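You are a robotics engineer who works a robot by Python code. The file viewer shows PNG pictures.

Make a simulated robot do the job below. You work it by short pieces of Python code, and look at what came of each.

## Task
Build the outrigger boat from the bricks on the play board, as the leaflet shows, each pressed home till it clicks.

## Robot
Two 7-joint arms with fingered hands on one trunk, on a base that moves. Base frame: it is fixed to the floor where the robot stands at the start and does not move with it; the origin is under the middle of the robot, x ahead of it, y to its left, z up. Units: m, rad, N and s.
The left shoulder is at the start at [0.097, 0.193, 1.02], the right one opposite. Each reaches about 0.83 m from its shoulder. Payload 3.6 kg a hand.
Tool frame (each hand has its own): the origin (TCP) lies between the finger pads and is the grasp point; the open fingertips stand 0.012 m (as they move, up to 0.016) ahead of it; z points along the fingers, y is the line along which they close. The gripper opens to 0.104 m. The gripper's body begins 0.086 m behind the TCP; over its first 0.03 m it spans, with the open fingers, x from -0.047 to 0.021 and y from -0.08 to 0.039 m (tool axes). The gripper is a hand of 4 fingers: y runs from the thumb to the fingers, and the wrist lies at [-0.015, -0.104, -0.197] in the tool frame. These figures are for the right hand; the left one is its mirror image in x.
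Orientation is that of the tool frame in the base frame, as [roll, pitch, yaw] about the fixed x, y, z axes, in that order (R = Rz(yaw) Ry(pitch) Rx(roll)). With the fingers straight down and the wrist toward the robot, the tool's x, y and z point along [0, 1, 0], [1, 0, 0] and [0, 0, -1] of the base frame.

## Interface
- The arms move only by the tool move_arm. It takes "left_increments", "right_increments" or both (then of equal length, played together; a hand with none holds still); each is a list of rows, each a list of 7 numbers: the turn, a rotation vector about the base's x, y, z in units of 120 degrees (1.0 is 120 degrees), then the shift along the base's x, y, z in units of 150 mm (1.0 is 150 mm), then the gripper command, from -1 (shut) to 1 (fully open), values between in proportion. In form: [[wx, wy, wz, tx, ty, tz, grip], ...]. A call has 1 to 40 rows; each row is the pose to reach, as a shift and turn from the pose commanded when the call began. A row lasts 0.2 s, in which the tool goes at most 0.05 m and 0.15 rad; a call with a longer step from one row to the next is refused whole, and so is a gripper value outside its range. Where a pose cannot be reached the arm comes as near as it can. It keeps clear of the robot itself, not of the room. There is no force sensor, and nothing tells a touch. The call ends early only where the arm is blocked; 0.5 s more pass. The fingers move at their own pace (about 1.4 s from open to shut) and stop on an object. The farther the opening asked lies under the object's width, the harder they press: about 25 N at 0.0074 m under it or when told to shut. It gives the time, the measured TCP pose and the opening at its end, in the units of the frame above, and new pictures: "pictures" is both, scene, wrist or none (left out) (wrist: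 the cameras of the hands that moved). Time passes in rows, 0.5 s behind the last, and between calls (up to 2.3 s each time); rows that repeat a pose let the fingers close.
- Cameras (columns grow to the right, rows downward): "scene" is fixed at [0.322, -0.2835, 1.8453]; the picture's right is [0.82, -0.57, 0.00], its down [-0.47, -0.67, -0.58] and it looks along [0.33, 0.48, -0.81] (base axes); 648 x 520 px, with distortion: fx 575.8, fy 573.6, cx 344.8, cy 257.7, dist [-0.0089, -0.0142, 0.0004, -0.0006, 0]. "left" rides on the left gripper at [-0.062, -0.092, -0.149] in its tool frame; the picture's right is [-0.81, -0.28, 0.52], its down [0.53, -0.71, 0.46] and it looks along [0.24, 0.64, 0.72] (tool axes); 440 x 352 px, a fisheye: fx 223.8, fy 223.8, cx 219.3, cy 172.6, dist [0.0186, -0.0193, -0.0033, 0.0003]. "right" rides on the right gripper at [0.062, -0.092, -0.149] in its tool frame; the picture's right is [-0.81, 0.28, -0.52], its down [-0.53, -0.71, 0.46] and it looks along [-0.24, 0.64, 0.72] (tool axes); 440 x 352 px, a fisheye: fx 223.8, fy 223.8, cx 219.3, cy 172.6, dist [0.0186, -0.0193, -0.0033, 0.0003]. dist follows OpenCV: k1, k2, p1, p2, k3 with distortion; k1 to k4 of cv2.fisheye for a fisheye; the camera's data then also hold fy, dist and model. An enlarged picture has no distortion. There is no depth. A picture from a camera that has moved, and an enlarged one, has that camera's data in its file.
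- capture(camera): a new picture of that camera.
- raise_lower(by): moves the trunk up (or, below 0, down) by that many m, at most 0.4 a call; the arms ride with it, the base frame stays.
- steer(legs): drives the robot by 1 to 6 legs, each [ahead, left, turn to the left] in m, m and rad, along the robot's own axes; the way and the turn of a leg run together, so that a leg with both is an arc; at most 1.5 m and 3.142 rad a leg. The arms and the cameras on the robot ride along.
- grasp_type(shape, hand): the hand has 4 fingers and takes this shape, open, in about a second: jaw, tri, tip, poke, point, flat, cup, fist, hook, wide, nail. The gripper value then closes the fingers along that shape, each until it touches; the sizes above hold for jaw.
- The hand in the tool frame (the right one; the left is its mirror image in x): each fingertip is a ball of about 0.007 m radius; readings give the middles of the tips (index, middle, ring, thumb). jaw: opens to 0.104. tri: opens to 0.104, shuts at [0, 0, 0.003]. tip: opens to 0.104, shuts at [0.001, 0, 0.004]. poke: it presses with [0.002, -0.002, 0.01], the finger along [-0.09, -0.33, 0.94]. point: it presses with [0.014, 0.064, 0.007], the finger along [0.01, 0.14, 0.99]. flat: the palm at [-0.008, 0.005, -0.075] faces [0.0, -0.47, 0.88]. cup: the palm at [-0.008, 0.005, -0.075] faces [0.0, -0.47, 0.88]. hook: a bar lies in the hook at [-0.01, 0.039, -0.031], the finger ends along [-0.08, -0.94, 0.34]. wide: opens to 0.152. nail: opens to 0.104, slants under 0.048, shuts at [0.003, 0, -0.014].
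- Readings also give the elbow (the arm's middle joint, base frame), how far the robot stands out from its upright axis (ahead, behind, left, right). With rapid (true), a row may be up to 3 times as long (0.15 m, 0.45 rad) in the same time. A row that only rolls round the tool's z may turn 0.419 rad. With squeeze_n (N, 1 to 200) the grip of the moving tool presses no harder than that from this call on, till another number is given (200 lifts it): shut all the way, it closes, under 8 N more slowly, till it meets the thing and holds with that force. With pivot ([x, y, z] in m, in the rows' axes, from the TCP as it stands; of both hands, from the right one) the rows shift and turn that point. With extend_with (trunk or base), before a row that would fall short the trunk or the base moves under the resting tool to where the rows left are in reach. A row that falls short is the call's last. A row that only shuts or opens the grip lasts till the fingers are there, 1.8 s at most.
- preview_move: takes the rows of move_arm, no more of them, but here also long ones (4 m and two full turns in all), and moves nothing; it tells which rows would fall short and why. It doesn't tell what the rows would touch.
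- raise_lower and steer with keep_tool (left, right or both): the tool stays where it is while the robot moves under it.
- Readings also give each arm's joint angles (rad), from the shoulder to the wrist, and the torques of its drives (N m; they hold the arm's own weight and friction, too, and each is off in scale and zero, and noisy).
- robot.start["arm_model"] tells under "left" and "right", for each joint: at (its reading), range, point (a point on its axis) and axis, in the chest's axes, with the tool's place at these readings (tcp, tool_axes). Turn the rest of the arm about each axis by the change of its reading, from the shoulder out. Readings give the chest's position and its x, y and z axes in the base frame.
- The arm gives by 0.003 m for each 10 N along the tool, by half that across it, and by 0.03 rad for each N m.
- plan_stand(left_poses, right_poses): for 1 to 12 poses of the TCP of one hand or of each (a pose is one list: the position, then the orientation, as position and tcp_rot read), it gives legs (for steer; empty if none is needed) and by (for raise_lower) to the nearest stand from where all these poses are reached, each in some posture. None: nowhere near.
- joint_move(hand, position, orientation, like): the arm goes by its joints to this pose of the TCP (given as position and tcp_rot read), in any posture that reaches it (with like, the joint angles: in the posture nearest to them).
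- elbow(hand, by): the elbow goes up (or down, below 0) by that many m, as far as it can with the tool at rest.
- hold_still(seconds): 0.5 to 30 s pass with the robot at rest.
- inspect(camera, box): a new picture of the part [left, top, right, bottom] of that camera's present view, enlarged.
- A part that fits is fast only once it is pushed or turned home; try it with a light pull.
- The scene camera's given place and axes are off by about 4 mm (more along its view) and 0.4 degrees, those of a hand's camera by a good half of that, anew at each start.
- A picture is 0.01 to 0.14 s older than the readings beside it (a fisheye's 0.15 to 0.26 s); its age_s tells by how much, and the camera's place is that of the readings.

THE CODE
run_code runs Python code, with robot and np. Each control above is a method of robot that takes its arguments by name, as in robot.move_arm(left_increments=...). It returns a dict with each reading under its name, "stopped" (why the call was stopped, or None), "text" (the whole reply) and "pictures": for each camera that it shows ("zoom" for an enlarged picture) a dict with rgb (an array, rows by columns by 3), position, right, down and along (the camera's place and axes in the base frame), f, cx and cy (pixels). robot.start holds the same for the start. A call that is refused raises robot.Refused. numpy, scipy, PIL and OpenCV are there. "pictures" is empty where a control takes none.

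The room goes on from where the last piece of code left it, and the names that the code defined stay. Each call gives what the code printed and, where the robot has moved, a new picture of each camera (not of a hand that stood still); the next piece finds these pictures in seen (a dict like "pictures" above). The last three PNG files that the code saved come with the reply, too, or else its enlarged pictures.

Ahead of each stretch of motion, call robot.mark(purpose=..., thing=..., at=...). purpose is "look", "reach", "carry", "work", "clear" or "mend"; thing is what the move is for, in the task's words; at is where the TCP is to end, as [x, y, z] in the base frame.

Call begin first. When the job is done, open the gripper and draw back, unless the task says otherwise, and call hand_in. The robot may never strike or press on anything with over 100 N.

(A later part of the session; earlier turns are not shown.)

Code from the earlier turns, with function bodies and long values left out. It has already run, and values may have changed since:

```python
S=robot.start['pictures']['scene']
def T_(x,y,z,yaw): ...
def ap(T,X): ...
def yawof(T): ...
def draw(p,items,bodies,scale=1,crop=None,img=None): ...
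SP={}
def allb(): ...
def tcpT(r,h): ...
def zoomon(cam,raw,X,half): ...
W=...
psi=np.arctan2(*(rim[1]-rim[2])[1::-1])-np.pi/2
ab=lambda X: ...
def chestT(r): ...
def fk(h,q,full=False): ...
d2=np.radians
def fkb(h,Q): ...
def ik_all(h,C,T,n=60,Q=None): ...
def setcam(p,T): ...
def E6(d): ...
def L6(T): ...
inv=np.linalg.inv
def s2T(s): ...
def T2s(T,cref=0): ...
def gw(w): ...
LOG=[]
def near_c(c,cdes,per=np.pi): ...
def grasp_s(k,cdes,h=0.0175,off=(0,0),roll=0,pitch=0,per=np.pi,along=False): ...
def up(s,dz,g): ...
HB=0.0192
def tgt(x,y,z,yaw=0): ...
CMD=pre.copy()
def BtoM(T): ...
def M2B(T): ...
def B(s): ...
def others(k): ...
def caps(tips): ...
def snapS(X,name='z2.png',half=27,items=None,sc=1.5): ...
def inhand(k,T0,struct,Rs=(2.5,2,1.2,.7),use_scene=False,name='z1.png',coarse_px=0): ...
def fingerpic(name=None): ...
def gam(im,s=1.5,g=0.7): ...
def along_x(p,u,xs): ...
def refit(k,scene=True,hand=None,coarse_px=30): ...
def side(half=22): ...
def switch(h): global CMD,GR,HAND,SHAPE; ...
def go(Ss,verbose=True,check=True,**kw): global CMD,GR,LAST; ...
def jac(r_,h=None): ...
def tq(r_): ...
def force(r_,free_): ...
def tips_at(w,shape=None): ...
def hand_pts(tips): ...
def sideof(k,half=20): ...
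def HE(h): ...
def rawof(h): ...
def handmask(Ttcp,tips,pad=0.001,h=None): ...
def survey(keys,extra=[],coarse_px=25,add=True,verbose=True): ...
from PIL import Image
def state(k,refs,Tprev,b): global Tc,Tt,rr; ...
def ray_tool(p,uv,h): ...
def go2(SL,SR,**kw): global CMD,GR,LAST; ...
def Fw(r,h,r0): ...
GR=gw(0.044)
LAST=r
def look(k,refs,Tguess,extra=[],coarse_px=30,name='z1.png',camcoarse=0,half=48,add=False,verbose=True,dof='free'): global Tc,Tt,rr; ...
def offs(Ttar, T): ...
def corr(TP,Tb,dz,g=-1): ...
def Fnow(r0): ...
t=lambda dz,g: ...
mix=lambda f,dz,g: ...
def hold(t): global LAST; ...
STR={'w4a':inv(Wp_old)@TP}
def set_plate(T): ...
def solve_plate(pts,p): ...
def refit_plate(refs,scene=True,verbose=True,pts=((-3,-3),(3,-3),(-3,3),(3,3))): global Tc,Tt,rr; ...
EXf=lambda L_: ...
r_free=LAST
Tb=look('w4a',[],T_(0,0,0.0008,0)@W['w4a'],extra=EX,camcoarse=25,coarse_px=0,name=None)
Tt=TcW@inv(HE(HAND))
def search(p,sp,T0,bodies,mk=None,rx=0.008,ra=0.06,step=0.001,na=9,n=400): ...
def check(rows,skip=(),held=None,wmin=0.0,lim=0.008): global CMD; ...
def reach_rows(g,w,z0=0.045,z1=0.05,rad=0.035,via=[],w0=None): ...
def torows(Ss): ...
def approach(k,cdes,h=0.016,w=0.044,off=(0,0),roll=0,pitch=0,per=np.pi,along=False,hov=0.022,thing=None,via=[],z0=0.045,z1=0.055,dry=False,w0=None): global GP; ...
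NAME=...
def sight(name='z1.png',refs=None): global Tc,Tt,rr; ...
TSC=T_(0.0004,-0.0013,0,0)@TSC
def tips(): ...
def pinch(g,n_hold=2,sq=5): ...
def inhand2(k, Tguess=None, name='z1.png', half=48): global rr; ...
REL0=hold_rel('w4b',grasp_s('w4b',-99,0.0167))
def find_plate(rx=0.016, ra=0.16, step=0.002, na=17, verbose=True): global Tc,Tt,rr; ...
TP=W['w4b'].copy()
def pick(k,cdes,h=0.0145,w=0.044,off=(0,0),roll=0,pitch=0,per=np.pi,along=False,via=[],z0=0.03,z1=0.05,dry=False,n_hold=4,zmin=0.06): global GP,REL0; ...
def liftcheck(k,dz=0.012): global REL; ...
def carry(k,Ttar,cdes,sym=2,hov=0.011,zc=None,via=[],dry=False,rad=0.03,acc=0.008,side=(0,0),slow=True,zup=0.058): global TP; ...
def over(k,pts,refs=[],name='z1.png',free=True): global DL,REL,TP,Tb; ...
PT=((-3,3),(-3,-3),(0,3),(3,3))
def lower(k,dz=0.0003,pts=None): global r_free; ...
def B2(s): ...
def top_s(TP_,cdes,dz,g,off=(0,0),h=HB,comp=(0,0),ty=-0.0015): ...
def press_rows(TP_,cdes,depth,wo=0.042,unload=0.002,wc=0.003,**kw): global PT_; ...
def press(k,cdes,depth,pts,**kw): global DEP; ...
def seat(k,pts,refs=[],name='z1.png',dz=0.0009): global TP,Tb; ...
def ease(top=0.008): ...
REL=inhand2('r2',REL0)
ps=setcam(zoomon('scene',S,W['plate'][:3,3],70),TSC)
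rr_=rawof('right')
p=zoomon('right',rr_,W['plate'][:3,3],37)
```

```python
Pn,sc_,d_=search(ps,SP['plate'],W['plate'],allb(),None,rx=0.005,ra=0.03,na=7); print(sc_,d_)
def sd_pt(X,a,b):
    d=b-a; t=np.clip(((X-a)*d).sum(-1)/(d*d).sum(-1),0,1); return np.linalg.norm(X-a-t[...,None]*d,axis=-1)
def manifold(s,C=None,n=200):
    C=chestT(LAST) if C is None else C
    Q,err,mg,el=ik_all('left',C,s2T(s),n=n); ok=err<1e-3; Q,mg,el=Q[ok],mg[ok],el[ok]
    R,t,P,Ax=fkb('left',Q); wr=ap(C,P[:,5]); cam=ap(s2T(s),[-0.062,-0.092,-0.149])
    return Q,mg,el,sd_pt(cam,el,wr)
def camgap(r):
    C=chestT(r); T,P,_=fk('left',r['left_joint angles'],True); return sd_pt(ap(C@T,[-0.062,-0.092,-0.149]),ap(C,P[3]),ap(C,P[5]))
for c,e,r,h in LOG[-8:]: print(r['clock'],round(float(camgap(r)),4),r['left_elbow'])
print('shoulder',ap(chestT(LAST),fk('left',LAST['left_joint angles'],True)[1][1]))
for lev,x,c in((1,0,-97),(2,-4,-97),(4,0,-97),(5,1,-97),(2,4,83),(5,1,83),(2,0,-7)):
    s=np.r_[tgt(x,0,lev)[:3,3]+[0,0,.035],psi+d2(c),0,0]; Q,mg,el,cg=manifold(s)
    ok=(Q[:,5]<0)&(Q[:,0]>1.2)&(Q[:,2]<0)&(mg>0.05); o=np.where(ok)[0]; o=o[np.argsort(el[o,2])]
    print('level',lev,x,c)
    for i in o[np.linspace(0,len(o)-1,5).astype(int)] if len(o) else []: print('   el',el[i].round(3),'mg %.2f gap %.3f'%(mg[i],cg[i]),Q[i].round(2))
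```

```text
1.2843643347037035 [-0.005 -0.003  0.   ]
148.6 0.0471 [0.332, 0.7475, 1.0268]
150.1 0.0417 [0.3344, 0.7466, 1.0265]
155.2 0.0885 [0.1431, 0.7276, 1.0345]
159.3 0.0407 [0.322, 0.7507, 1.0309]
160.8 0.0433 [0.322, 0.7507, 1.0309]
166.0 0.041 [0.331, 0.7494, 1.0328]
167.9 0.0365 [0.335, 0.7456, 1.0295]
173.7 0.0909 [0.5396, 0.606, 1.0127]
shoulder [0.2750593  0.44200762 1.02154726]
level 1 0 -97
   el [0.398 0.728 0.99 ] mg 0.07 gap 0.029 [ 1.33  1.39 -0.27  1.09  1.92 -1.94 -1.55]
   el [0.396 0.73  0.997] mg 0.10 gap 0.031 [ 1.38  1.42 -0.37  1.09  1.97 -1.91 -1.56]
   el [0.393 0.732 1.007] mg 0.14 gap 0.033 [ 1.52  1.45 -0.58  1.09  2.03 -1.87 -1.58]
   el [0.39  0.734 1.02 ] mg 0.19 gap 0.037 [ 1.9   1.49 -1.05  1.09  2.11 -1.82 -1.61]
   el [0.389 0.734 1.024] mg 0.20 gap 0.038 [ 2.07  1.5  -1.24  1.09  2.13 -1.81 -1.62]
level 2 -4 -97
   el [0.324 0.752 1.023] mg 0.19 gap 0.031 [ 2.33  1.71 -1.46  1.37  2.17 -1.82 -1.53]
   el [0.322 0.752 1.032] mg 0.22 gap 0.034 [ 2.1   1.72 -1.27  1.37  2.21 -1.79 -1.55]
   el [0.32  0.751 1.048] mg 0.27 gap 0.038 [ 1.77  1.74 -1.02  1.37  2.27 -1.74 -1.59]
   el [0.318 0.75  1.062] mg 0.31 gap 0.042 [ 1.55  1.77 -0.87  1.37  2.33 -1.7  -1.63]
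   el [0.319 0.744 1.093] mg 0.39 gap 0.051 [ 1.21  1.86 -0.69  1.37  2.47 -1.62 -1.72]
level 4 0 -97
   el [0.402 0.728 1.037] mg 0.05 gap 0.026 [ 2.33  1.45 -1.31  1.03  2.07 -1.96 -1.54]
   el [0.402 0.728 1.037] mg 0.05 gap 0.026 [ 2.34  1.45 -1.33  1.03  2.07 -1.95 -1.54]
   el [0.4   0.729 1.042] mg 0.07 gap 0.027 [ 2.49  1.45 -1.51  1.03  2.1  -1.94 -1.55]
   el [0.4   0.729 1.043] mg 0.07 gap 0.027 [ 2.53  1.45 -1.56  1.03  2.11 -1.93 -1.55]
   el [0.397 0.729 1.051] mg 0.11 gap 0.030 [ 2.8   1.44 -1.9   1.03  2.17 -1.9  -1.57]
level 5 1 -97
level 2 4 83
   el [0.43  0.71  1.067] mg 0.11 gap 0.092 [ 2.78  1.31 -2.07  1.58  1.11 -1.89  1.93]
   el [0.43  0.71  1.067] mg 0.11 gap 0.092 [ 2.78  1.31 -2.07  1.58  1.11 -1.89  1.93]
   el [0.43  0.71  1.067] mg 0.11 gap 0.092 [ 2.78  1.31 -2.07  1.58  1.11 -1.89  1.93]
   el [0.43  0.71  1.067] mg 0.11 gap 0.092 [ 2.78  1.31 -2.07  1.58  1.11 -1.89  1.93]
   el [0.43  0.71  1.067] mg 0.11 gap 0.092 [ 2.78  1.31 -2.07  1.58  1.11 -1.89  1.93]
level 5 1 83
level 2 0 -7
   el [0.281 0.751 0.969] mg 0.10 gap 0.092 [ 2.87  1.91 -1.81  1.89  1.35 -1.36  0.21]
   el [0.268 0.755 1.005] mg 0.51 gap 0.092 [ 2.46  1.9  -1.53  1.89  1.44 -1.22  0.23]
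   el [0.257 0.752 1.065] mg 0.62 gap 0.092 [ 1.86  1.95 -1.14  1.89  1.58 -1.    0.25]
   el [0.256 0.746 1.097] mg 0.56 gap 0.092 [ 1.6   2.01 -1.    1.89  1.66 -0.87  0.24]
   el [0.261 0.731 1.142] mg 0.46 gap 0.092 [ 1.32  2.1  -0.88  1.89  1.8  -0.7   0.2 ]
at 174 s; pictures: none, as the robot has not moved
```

```python
C_low=chestT(LAST)
robot.mark(purpose='carry',thing=NAME['r2'],at=[float(v) for v in tgt(0,0,1)[:3,3]+[0,0,.017]])
go([up(CMD,.003,-1),up(CMD,.008,-1)])
def trunk(by,**kw):
    global LAST,CMD
    r0=LAST; r=robot.raise_lower(by=by,**kw); LAST=r
    d=np.array(r['left_position'])-np.array(r0['left_position']); print('left tool moved',(d*1e3).round(1),'right',((np.array(r['right_position'])-np.array(r0['right_position']))*1e3).round(1),r['stopped'],'took %.1f'%(r['clock']-r0['clock']))
    if 'keep_tool' not in kw: CMD=CMD+[0,0,by,0,0,0]
    print('err',((T2s(tcpT(r,'left'),CMD[3])-CMD)*1e3).round(1))
    return r
r=trunk(0.07); print(r['text'])
C_hi=chestT(LAST); print(L6(inv(C_low)@C_hi).round(4),'shoulder',ap(C_hi,fk('left',LAST['left_joint angles'],True)[1][1]))
```

```text
n 2 err [ 0.4  0.7 -0.9 -1.6 -0.2  0.5] w 0.0176 stop None q [2.18, 0.85, -1.51, 1.96, 1.71, -0.98, -0.24] el z 1.0179
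left tool moved [-0.2 -0.3 71.1] right [ 1.5 -0.6 69.6] None took 1.4
err [ 0.2  0.4  0.2 -2.6 -5.2  1.5]
clock: 175.8
left_position: [0.6324, 0.2291, 0.9007]
left_tcp_rot: [-3.14, 0.005, 0.054]
left_width: 0.0173
left_shape: tri
left_fingertips: [[-0.0096, 0.0142, 0.0037], [0.0074, 0.0165, 0.004], [0.0259, -0.0051, -0.0641], [0.0, -0.0212, 0.003]]
left_joint angles: [1.674, 0.709, -0.927, 1.906, 1.491, -1.353, -0.264]
left_joint torques: [15.21, 2.03, 6.68, 1.9, 0.37, 0.54, 0.09]
left_elbow: [0.5276, 0.5756, 0.9919]
right_position: [0.4969, -0.0781, 1.0592]
right_tcp_rot: [3.14, -0.006, 1.367]
right_width: 0.0
right_shape: nail
right_fingertips: [[0.0045, 0.0022, -0.0139], [-0.0086, -0.0019, -0.0572], [-0.0241, -0.0051, -0.064], [0.0027, -0.0059, -0.0161]]
right_joint angles: [1.855, 1.26, -0.546, 2.3, -1.688, 1.812, -2.253]
right_joint torques: [7.29, 2.52, 5.75, -1.9, -0.49, -0.4, -0.03]
right_elbow: [0.2314, -0.2429, 1.0805]
trunk travel left (down, up): [-0.321, 0.215]
robot x, y, heading: [0.1398, 0.2694, -0.21]
stands out: [0.541, 0.28, 0.454, 0.56]
chest position: [0.2056, 0.2586, 1.1024]
chest axes: [[0.8194, -0.172, -0.5468], [0.2055, 0.9787, 0.0001], [0.5352, -0.1124, 0.8372]]
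[-0.0527 -0.0011  0.0467 -0.     -0.0632 -0.    ] shoulder [0.2615673  0.44365762 1.09148326]
at 176 s; pictures: scene, right, left
```

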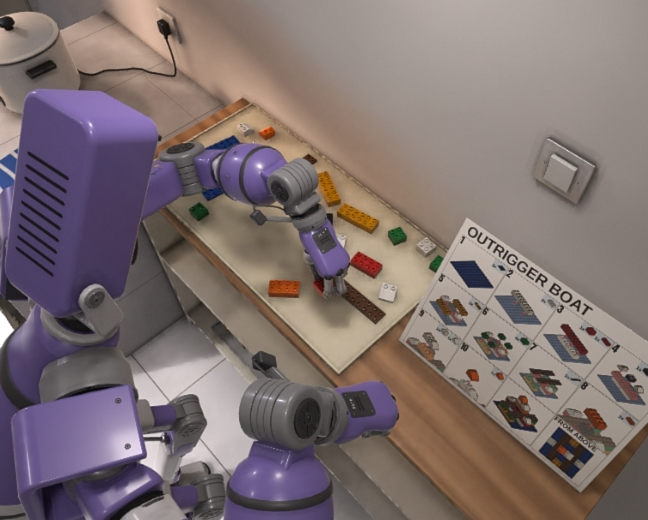

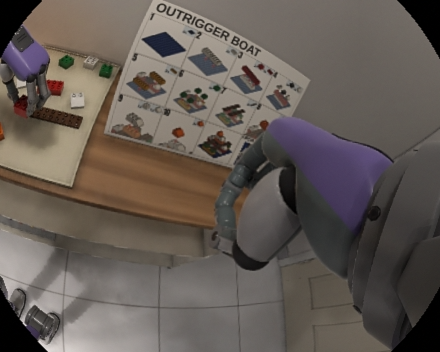

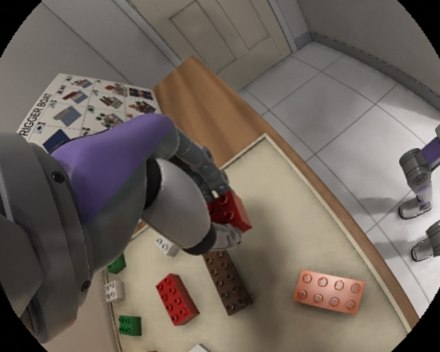

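```python
def Cat(dz): 
    x=L6(inv(C_low)@C_hi); return C_low@E6(x*dz/0.07)
def report(s,C,tag):
    Q,mg,el,cg=manifold(s,C,n=150); ok=(Q[:,5]<0)&(Q[:,2]<0.3)&(Q[:,4]>0)&(mg>0.05); o=np.where(ok)[0]; o=o[np.argsort(el[o,2])]
    print(tag,' | '.join('el %.2f q1 %.1f mg %.2f gap %.3f'%(el[i,2],Q[i,0],mg[i],cg[i]) for i in (o[np.linspace(0,len(o)-1,4).astype(int)] if len(o) else [])))
for dz in(0.07,0.14):
    C=Cat(dz); print('trunk',dz)
    for lev,x,c in((1,0,-97),(1,3,-97),(2,-4,-97),(4,0,-97),(5,1,-97),(2,4,83),(5,1,83)):
        report(np.r_[tgt(x,0,lev)[:3,3]+[0,0,.035],psi+d2(c),0,0],C,'L%d x%d c%d'%(lev,x,c))
    for k,c,roll in(('w2',-94,.45),('g_d',-45,0),('g_c',-45,0),('sC',-62,0),('r4b',12,0),('sA',87,0),('sO',-5,0),('y6b',13,0)):
        report(grasp_s(k,c,0.0145,roll=roll,per=np.pi/2),C,k)
```

```text
trunk 0.07
L1 x0 c-97 el 1.02 q1 1.1 mg 0.14 gap 0.039 | el 1.05 q1 1.3 mg 0.27 gap 0.046 | el 1.09 q1 2.1 mg 0.39 gap 0.055 | el 1.15 q1 -0.1 mg 0.12 gap 0.070
L1 x3 c-97 el 1.03 q1 1.6 mg 0.05 gap 0.047 | el 1.04 q1 1.7 mg 0.11 gap 0.048 | el 1.05 q1 1.8 mg 0.17 gap 0.050 | el 1.09 q1 2.1 mg 0.30 gap 0.057
L2 x-4 c-97 el 1.07 q1 2.6 mg 0.32 gap 0.045 | el 1.09 q1 2.1 mg 0.39 gap 0.051 | el 1.11 q1 1.5 mg 0.46 gap 0.056 | el 1.16 q1 0.9 mg 0.31 gap 0.067
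L4 x0 c-97 el 1.05 q1 1.3 mg 0.06 gap 0.031 | el 1.06 q1 1.4 mg 0.10 gap 0.033 | el 1.08 q1 1.6 mg 0.16 gap 0.037 | el 1.18 q1 0.1 mg 0.08 gap 0.065
L5 x1 c-97 el 1.08 q1 1.8 mg 0.07 gap 0.033 | el 1.10 q1 2.1 mg 0.15 gap 0.038 | el 1.11 q1 2.5 mg 0.22 gap 0.042 | el 1.18 q1 -0.0 mg 0.06 gap 0.061
L2 x4 c83 el 1.06 q1 1.7 mg 0.08 gap 0.092 | el 1.08 q1 2.0 mg 0.15 gap 0.092 | el 1.09 q1 2.1 mg 0.18 gap 0.092 | el 1.15 q1 2.8 mg 0.13 gap 0.092
L5 x1 c83 el 1.19 q1 0.2 mg 0.30 gap 0.092 | el 1.19 q1 0.2 mg 0.30 gap 0.092 | el 1.20 q1 0.2 mg 0.34 gap 0.092 | el 1.20 q1 0.2 mg 0.36 gap 0.092
w2 el 0.96 q1 1.6 mg 0.42 gap 0.074 | el 0.97 q1 1.7 mg 0.60 gap 0.079 | el 1.00 q1 1.8 mg 0.72 gap 0.085 | el 1.07 q1 2.1 mg 0.75 gap 0.090
g_d 
g_c el 0.91 q1 1.4 mg 0.45 gap 0.092 | el 0.93 q1 1.5 mg 0.64 gap 0.092 | el 0.99 q1 1.8 mg 0.81 gap 0.092 | el 1.16 q1 2.5 mg 0.12 gap 0.092
sC el 0.88 q1 1.3 mg 0.36 gap 0.079 | el 0.90 q1 1.4 mg 0.57 gap 0.088 | el 0.95 q1 1.6 mg 0.77 gap 0.092 | el 1.18 q1 2.5 mg 0.15 gap 0.092
r4b el 0.89 q1 1.3 mg 0.14 gap 0.092 | el 0.91 q1 1.4 mg 0.15 gap 0.092 | el 0.94 q1 1.6 mg 0.19 gap 0.092 | el 1.15 q1 2.4 mg 0.42 gap 0.092
sA el 0.97 q1 1.4 mg 0.24 gap 0.092 | el 0.99 q1 1.5 mg 0.27 gap 0.092 | el 1.01 q1 1.5 mg 0.30 gap 0.092 | el 1.17 q1 -0.5 mg 0.13 gap 0.092
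sO el 0.94 q1 1.1 mg 0.68 gap 0.087 | el 1.00 q1 1.1 mg 0.95 gap 0.092 | el 1.06 q1 1.7 mg 1.08 gap 0.092 | el 1.15 q1 -0.4 mg 0.51 gap 0.092
y6b el 0.89 q1 1.3 mg 0.31 gap 0.092 | el 0.94 q1 1.5 mg 0.37 gap 0.092 | el 0.99 q1 1.7 mg 0.48 gap 0.092 | el 1.16 q1 2.5 mg 0.20 gap 0.092
trunk 0.14
L1 x0 c-97 el 1.04 q1 1.1 mg 0.07 gap 0.047 | el 1.07 q1 1.1 mg 0.25 gap 0.053 | el 1.11 q1 1.4 mg 0.41 gap 0.061 | el 1.15 q1 2.1 mg 0.36 gap 0.071
L1 x3 c-97 el 1.11 q1 1.7 mg 0.13 gap 0.069 | el 1.11 q1 1.7 mg 0.16 gap 0.069 | el 1.11 q1 1.7 mg 0.17 gap 0.069 | el 1.11 q1 1.9 mg 0.16 gap 0.069
L2 x-4 c-97 el 1.15 q1 2.2 mg 0.55 gap 0.065 | el 1.16 q1 1.5 mg 0.53 gap 0.067 | el 1.17 q1 1.2 mg 0.50 gap 0.068 | el 1.20 q1 0.3 mg 0.25 gap 0.076
L4 x0 c-97 el 1.08 q1 1.1 mg 0.07 gap 0.039 | el 1.10 q1 1.2 mg 0.19 gap 0.044 | el 1.13 q1 1.5 mg 0.31 gap 0.051 | el 1.21 q1 -0.4 mg 0.08 gap 0.071
L5 x1 c-97 el 1.09 q1 1.4 mg 0.06 gap 0.040 | el 1.10 q1 1.4 mg 0.08 gap 0.041 | el 1.11 q1 1.4 mg 0.14 gap 0.043 | el 1.16 q1 2.2 mg 0.35 gap 0.056
L2 x4 c83 el 1.03 q1 1.1 mg 0.06 gap 0.092 | el 1.13 q1 1.8 mg 0.29 gap 0.092 | el 1.20 q1 2.5 mg 0.19 gap 0.092 | el 1.28 q1 -0.4 mg 0.18 gap 0.092
L5 x1 c83 el 1.13 q1 1.5 mg 0.07 gap 0.092 | el 1.14 q1 1.7 mg 0.11 gap 0.092 | el 1.17 q1 2.3 mg 0.20 gap 0.092 | el 1.34 q1 -0.1 mg 0.13 gap 0.092
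w2 el 1.08 q1 1.7 mg 0.16 gap 0.089 | el 1.08 q1 1.7 mg 0.16 gap 0.089 | el 1.08 q1 1.8 mg 0.16 gap 0.089 | el 1.08 q1 1.8 mg 0.16 gap 0.089
g_d 
g_c el 0.97 q1 1.3 mg 0.42 gap 0.092 | el 1.00 q1 1.4 mg 0.68 gap 0.092 | el 1.04 q1 1.6 mg 0.81 gap 0.092 | el 1.17 q1 2.2 mg 0.15 gap 0.092
sC el 0.93 q1 1.2 mg 0.33 gap 0.081 | el 0.95 q1 1.2 mg 0.06 gap 0.071 | el 1.02 q1 1.5 mg 0.82 gap 0.092 | el 1.19 q1 2.2 mg 0.21 gap 0.092
r4b el 0.95 q1 1.3 mg 0.34 gap 0.092 | el 0.97 q1 1.4 mg 0.36 gap 0.092 | el 1.01 q1 1.5 mg 0.42 gap 0.092 | el 1.19 q1 2.2 mg 0.27 gap 0.092
sA el 1.03 q1 1.4 mg 0.45 gap 0.092 | el 1.04 q1 1.4 mg 0.46 gap 0.092 | el 1.09 q1 1.7 mg 0.59 gap 0.092 | el 1.16 q1 -0.9 mg 0.14 gap 0.092
sO el 0.99 q1 1.1 mg 0.85 gap 0.089 | el 1.04 q1 1.1 mg 0.88 gap 0.092 | el 1.09 q1 1.4 mg 0.88 gap 0.092 | el 1.15 q1 2.2 mg 0.24 gap 0.092
y6b el 0.94 q1 1.2 mg 0.52 gap 0.092 | el 0.97 q1 1.3 mg 0.53 gap 0.092 | el 1.01 q1 1.4 mg 0.60 gap 0.092 | el 1.12 q1 2.0 mg 0.74 gap 0.092
at 176 s; pictures: none, as the robot has not moved
```

```python
r=robot.elbow(hand='left',by=0.09); LAST=r; print(r['left_elbow'],r['left_joint angles'],((T2s(tcpT(r,'left'),CMD[3])-CMD)*1e3).round(1),r['clock'])
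REL=inhand2('r2',REL,name=None)
ps=setcam(zoomon('scene',S,W['plate'][:3,3],70),TSC)
Image.fromarray(gam(draw(ps,[(SP['plate'],W['plate'])],allb(),1))).save('z3.png')
r=carry('r2',tgt(0,0,1),-97,sym=4,hov=0.028,side=(0.003,0),slow=False,zc=0.088); print('gap',camgap(LAST))
def over(k,pts,refs=[],name='z1.png',free=True,rx=0.006,ra=0.03):
    global Tb,REL,DL,TP
    rel=inv(W['plate'])@TP; Wk=W[k].copy(); W[k]=BtoM(tcpT(LAST,'left'))@REL
    try:
        if free: find_plate(rx=rx,ra=ra,step=0.0015,na=2*int(ra/0.015)+1); TP=W['plate']@rel
    finally: W[k]=Wk
    if free: REL=inhand2(k,REL,name=None)
    Tb=look(k,refs,BtoM(tcpT(LAST,'left'))@REL,extra=EXf(pts),camcoarse=25,name=name)
    R_=inv(Tt)@Tb; print('rel change',(L6(inv(REL)@R_)*1e3).round(1),'OFF',offs(TP,Tb).round(1)); REL=R_
    if free: DL=inv(M2B(Tt))@s2T(CMD)
over('r2',PT,rx=0.012,ra=0.09)
```

```text
[0.5295, 0.6005, 1.0798] [2.091, 0.827, -1.47, 1.908, 1.716, -1.014, -0.272] [ 0.5  0.9  0.4  0.4 -3.2  2.5] 177.1
r2 in hand vs guess [ 0.  -0.4  0.  17.1  3.  -3.3] med 0.16 71 77 tips [[-9.9, -16.1, 12.1], [8.1, -17.0, 11.2], [-0.4, 19.3, 11.8]] z 78.1
c -98 tilt [  1. -27.] 18 {} every row is in reach
n 20 err [ 0.5  0.2 -0.4  2.9  1.2 -0.9] w 0.0173 stop None q [1.89, 1.43, -1.33, 0.99, 2.21, -1.69, -1.78] el z 1.0839
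gap 0.05240156831760986
plate moved [-3.5 -1.   5. ] score 1.62
r2 in hand vs guess [ 0.2 -0.  -0.2  1.8  5.  -0.3] med 0.31 49 73 tips [[-10.2, -16.0, 12.2], [7.8, -16.9, 11.5], [-0.6, 19.4, 12.0]] z 53.9
survey med 0.23 1444 vs pred [-0.4  0.8  1.2  0.8  1.2 -0.7]
r2 vs guess [0.9 0.6 0.  2.1 2.3 1. ] sd [0.08 0.15 0.23 2.97 2.27 1.8 ] med 0.31 72 tips [[-10.2, -16.1, 12.2], [7.8, -17.1, 11.4], [-0.6, 19.3, 11.9]]
rel change [-0.   0.1  0.1  0.7 -0.4  1.1] OFF [ 8.2  1.6 27.4  3.   6.2 -1.4]
at 181 s; pictures: scene, left, z3.png, z2.png, z1.png
```

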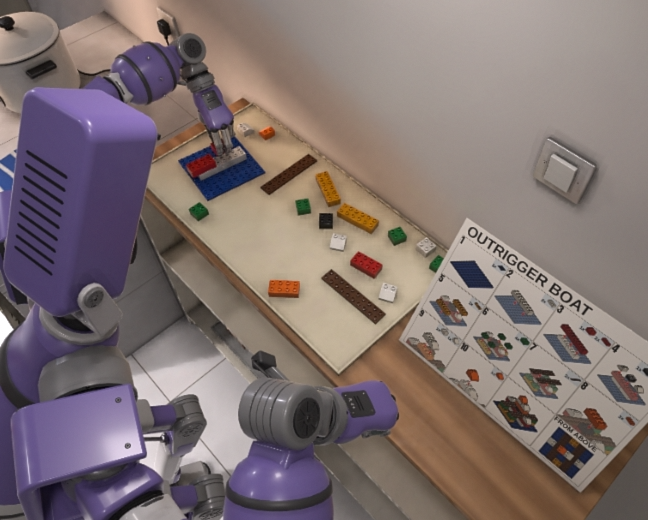

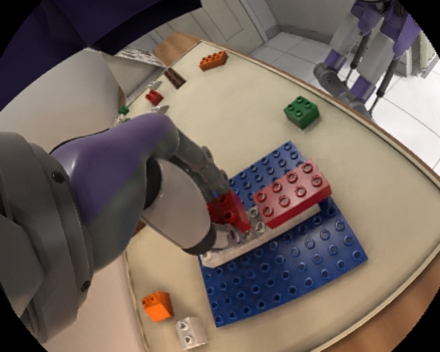

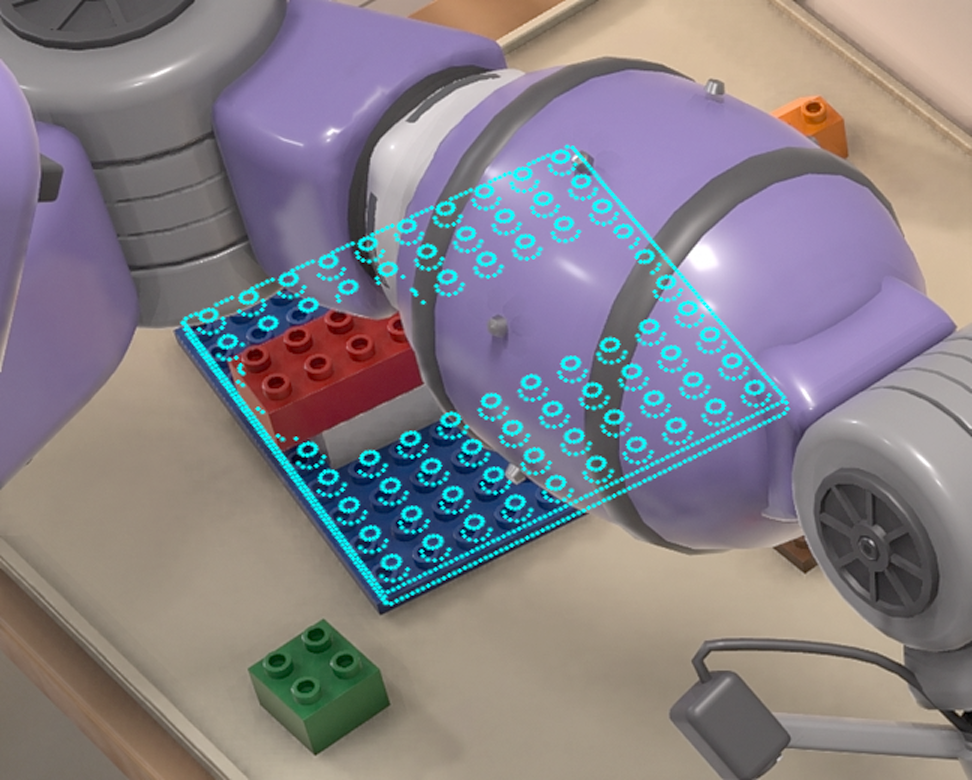

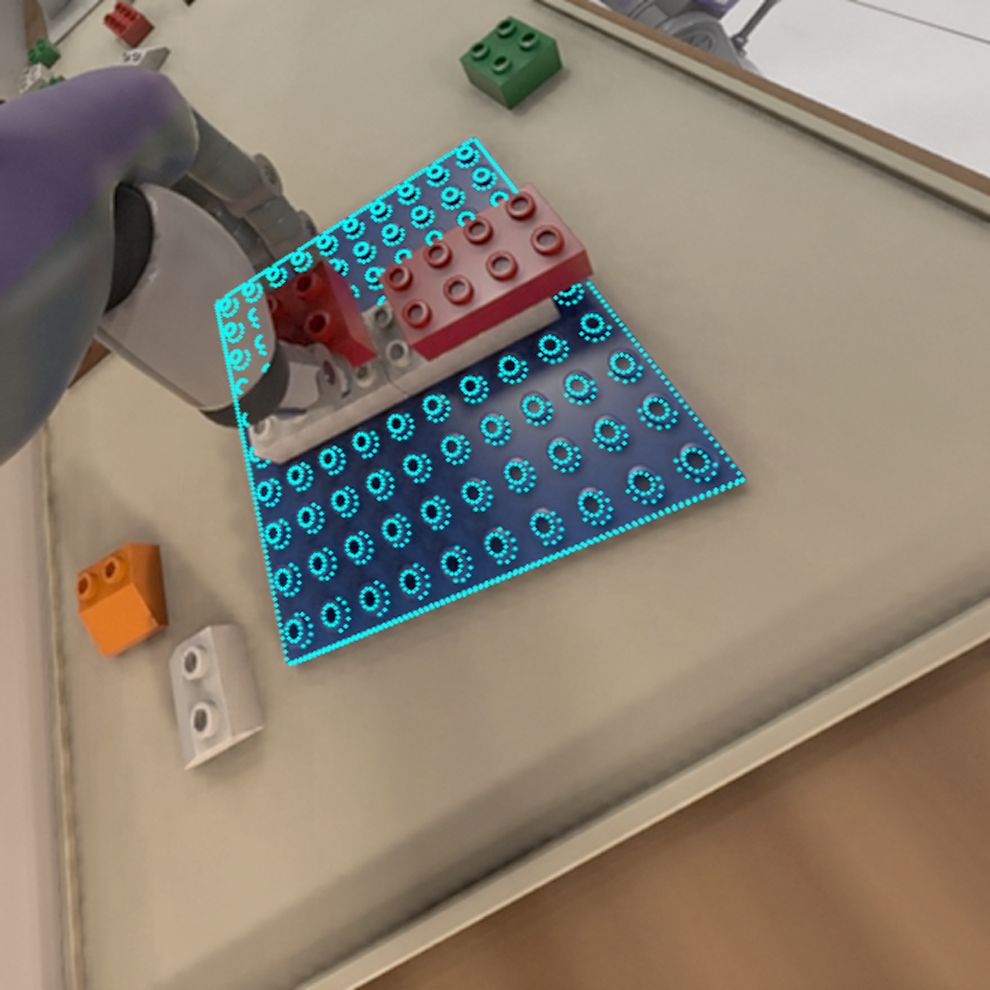

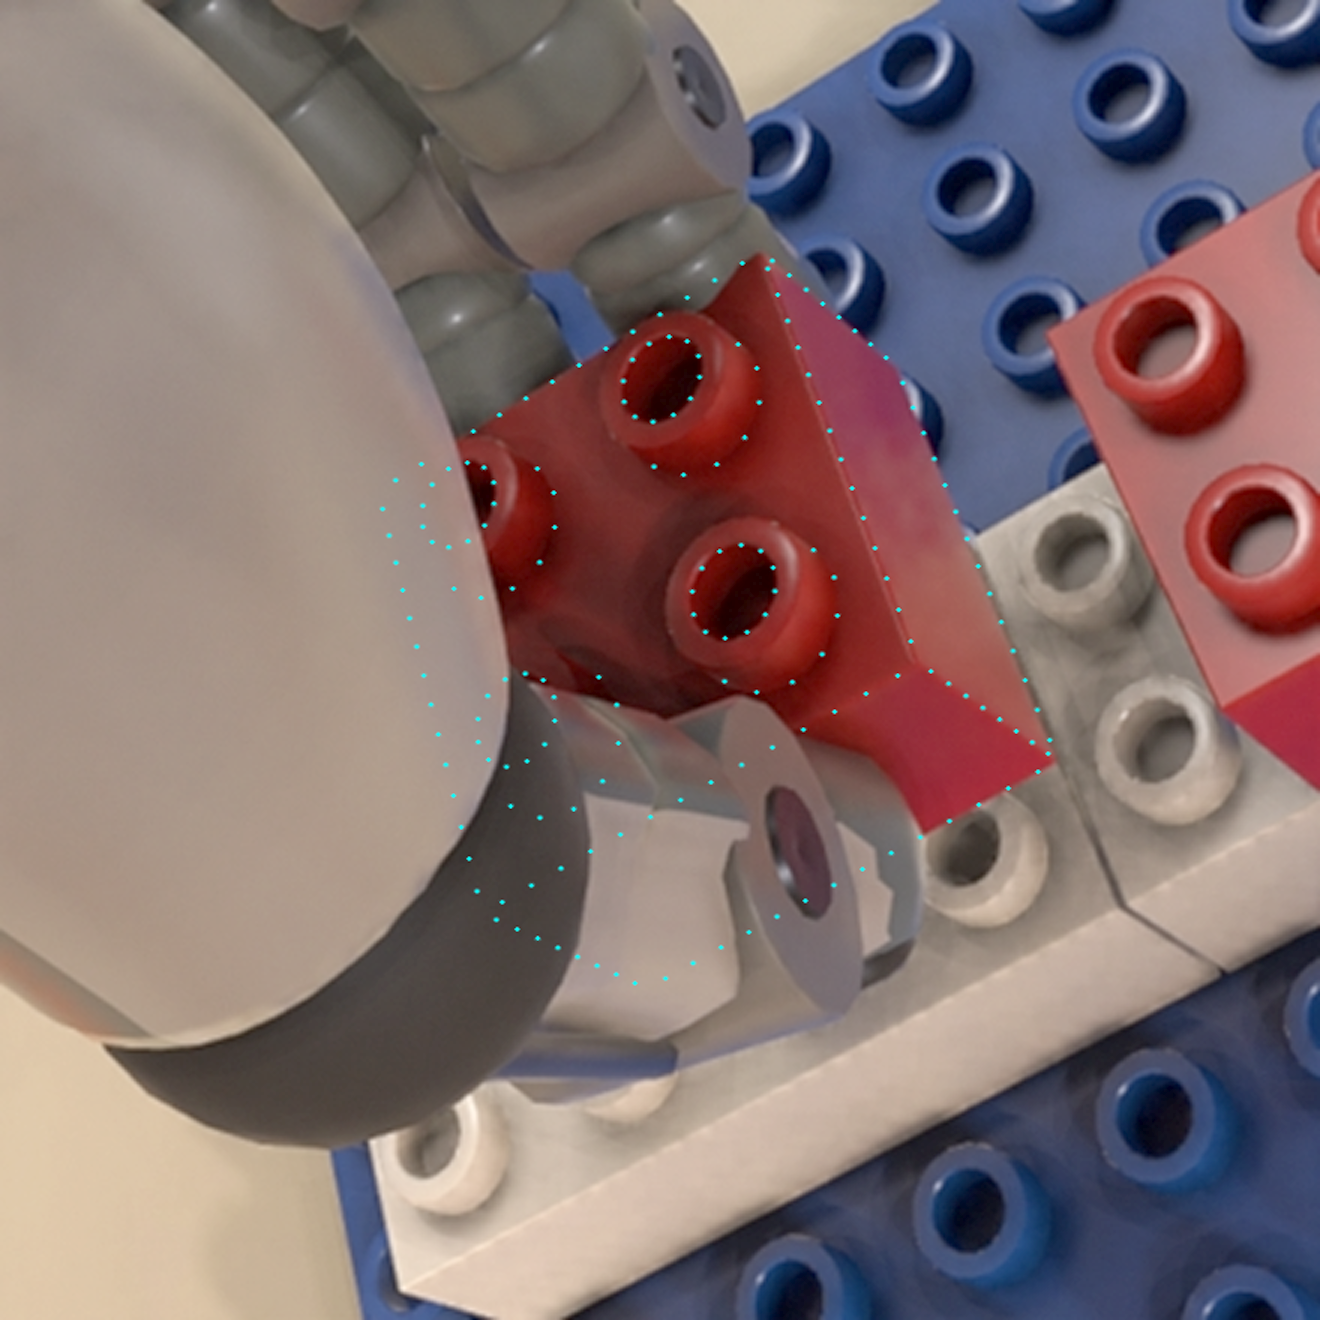

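```python
def lower(k,dz=-0.0005,pts=None,side=(0,0)):
    global r_free
    r_free=LAST; s=corr(TP,Tb,0); h=CMD[2]-s[2]; sv=W['plate'][:3,:3]@[side[0],side[1],0]
    robot.mark(purpose='carry',thing=NAME[k],at=[float(v) for v in s[:3]])
    rows=[]; zs=[z for z in(0.034,0.025,0.018,0.012,0.0085,0.006,0.004,0.002,0.0,-0.002,-0.004,-0.006) if dz+0.0009<z<h-0.0005]
    for z in zs:
        q=up(s,z,-1); q[:3]+=sv*np.clip((z-0.0085)/0.0095,0,1); rows.append(q)
    e=up(s,dz,-1); r=go(rows+[e,e,e]); print('F',Fnow(r_free),tips())
    if pts: over(k,pts,free=False)
lower('r2',dz=-0.003,pts=PT,side=(0.002,0))
```

```text
n 12 err [ 0.3  0.5  4.1  1.4  3.  -0.8] w 0.0178 stop None q [1.8, 1.46, -1.35, 1.03, 2.26, -1.6, -1.83] el z 1.0789
F [ 0.1 -0.4  5.6] [[-9.6, 14.2, 3.7], [8.4, 15.1, 4.6], [0.0, -21.2, 3.0]]
survey med 0.26 1206 vs pred [-0.6  0.6  0.9 -0.4  0.5 -0.9]
r2 vs guess [ 0.7 -0.3  1.   1.5 28.7 -1.3] sd [0.11 0.18 0.27 3.29 4.45 2.66] med 0.27 60 tips [[-9.9, -16.2, 10.5], [8.2, -17.1, 10.2], [-0.3, 19.2, 10.4]]
rel change [-0.6  0.1  1.5  3.6 28.  -1.4] OFF [-0.5 -0.4  2.5  0.2 24.1 -2.7]
at 184 s; pictures: scene, left, z1.png
```

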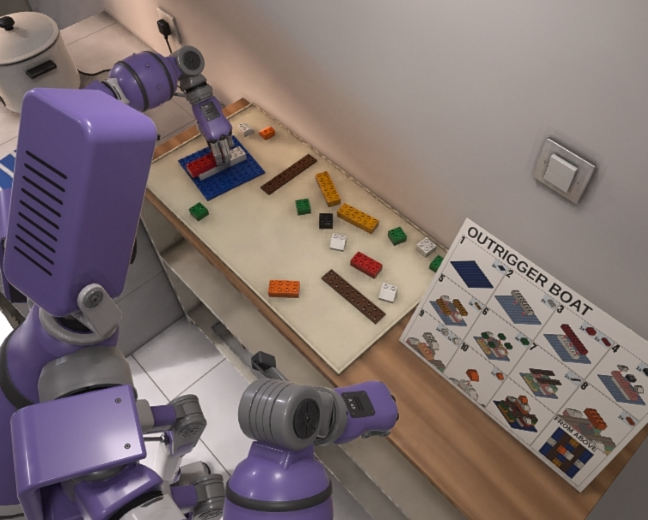

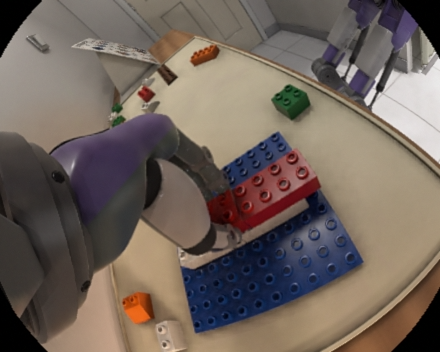

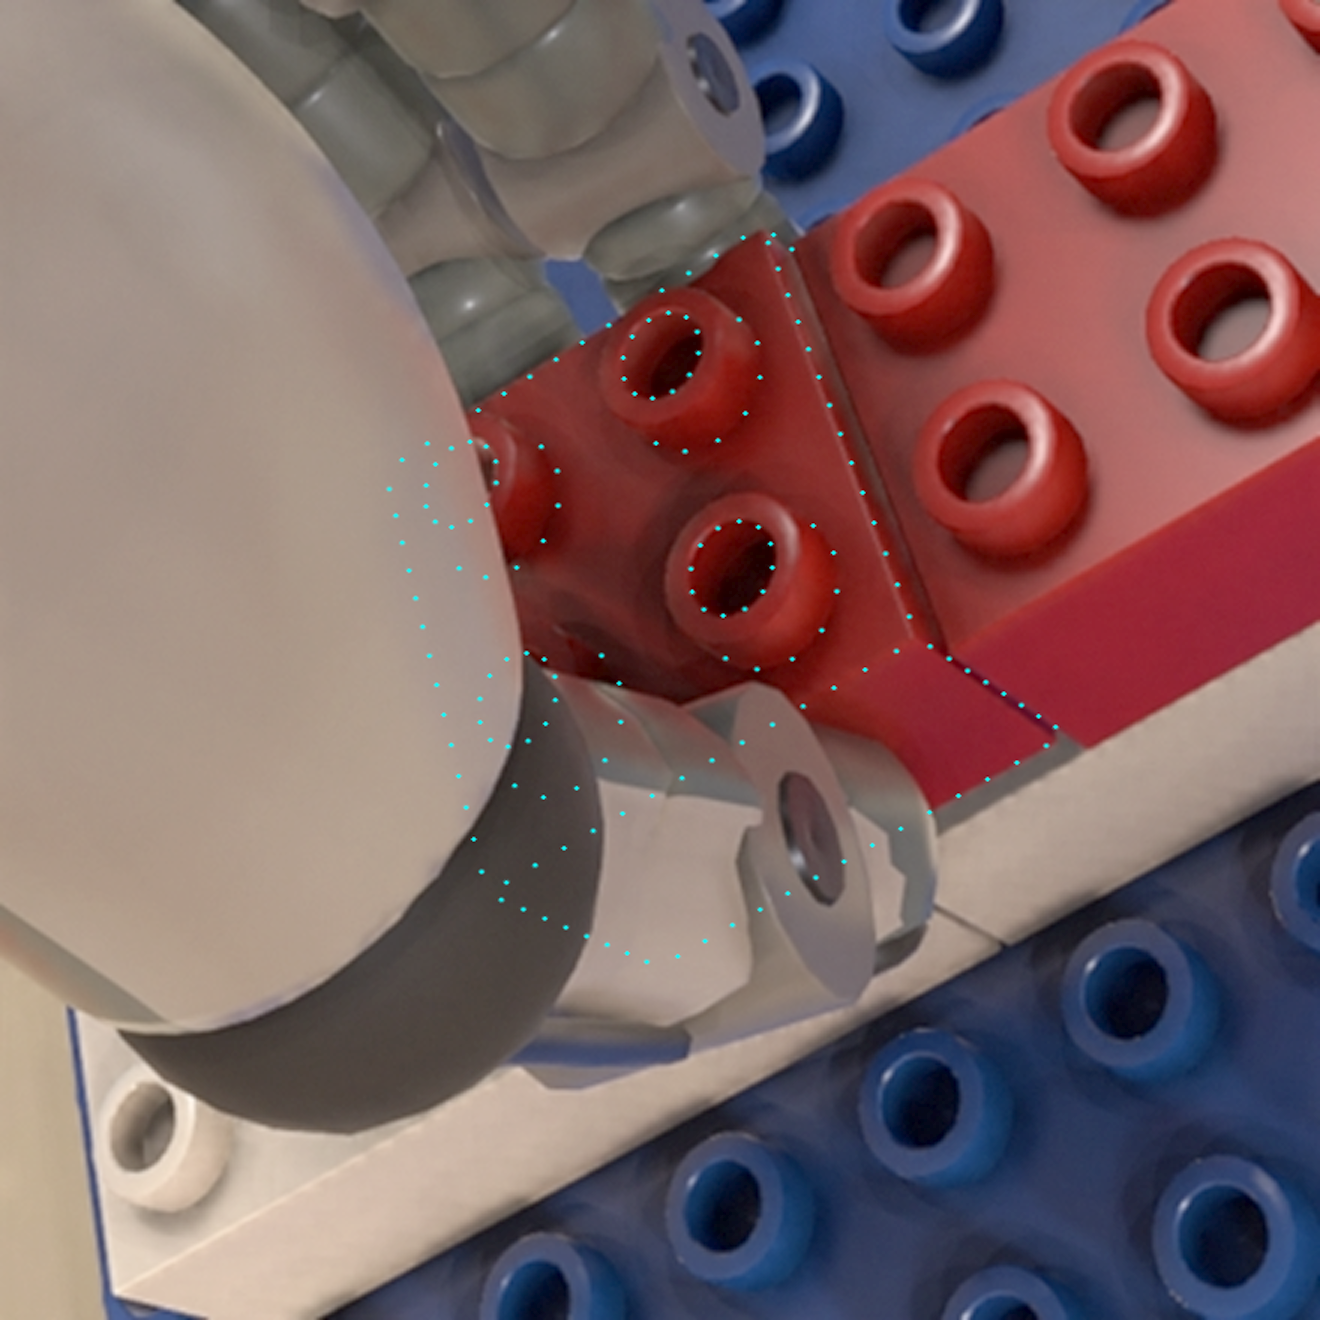

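```python
def on_studs(cen,cdes,sgn):
    # plate-frame place and yaw that put the three tips on three of the four studs round cen
    tp=np.array([[-.0085,.0087],[.0087,.0087],[0,-.0085]]); c=near_c(np.pi/2,psi+d2(cdes)-yawof(W['plate']),np.pi/2)
    ax=lambda c:np.array([[-np.sin(c),np.cos(c)],[np.cos(c),np.sin(c)]])
    best=None
    for sx in(-1,1):
        st=np.array([[-.008,.008],[.008,.008],[.008*sx,-.008]])@ax(c)
        for ph in np.radians(np.arange(0,25.1,1))*sgn:
            p=tp@ax(c+ph); d=(st-p).mean(0); e=np.linalg.norm(st-p-d,axis=1).max()
            if best is None or e<best[0]: best=(e,d,c+ph)
    return best[1]+cen,best[2],best[0]
def top_s(TP_,cdes,dz,g,off=(0,0),h=HB,comp=(0,0),sgn=1):
    d,c,e=on_studs(np.array(off,float),cdes,sgn); f=max(0,-dz-0.001)/0.019
    X=TP_[:3,3]+W['plate'][:3,:3]@[d[0]+comp[0]*f,d[1]+comp[1]*f,h+0.0043+0.007+0.0033+dz]
    return B2(np.r_[X,near_c(c+yawof(W['plate']),CMD[3],2*np.pi),0,0,g])
def press_rows(TP_,cdes,depth,wo=0.042,unload=0.002,wc=0.003,**kw):
    global PT_
    gc=gw(wc); tab={z:top_s(TP_,cdes,z,gc,**kw) for z in(0.02,-0.001,-0.03)}
    def t(dz,g):
        a,b=(0.02,-0.001) if dz>-0.001 else(-0.001,-0.03); o=tab[a]+(tab[b]-tab[a])*(dz-a)/(b-a); o[6]=g; return o
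    PT_=t; top=t(0.005,gw(wo))
    c0=up(CMD,unload,-1); c1=up(c0,0,gw(wo))
    mix=lambda f,u:np.r_[(c1+(top-c1)*f)[:2],(c1+(top-c1)*u)[2],(c1+(top-c1)*f)[3:6],gw(wo)]
    rows=[c0,c1,mix(0,.3),mix(.1,.65),mix(.55,.92),top,up(top,0,gc)]
    z=0.0
    while z>-depth+0.002: rows.append(t(z,gc)); z-=0.0055
    return rows+[t(-depth,gc)]*4
print(on_studs(np.zeros(2),-97,1))
rows=press_rows(TP,-97,0.011,unload=0.004,comp=(-0.001,0.004)); print(check(rows[2:7],wmin=0)); print(np.abs(np.diff(np.array(rows)[:,3])).max())
press('r2',-97,0.011,PT,unload=0.004,comp=(-0.001,0.004))
```

```text
(array([-0.00339898,  0.00020897]), np.float64(-1.3439035240356336), np.float64(0.0027794501510849997))
(5, {}, 'every row is in reach')
0.10185035976451906
n 13 err [  1.8  -2.8  12.1   0.1   6.3 -11.1] w 0.0046 stop None q [1.79, 1.57, -1.32, 1.19, 2.28, -1.45, -1.6] el z 1.0895
took 5.5 F [ 1.1 -6.4 19.4] [[-7.4, 6.3, 3.7], [9.0, 8.0, 2.6], [-0.5, -5.0, 0.9]]
plate moved [-1.7  0.5 10. ] score 1.52
survey med 0.23 1538 vs pred [-0.5 -0.9  0.5 -5.3 -3.4 -8. ]
r2 vs guess [ 0.  -0.3 -2.3 10.  26.1 12.2] sd [0.22 0.2  0.44 5.96 9.56 2.39] med 0.27 37 tips [[-9.4, -9.0, 31.5], [7.0, -7.2, 33.1], [-5.1, 3.5, 34.2]]
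OFF [ 0.  -0.3 -1.4 10.  26.1 12.2]
at 189 s; pictures: scene, left, z2.png, z1.png
```

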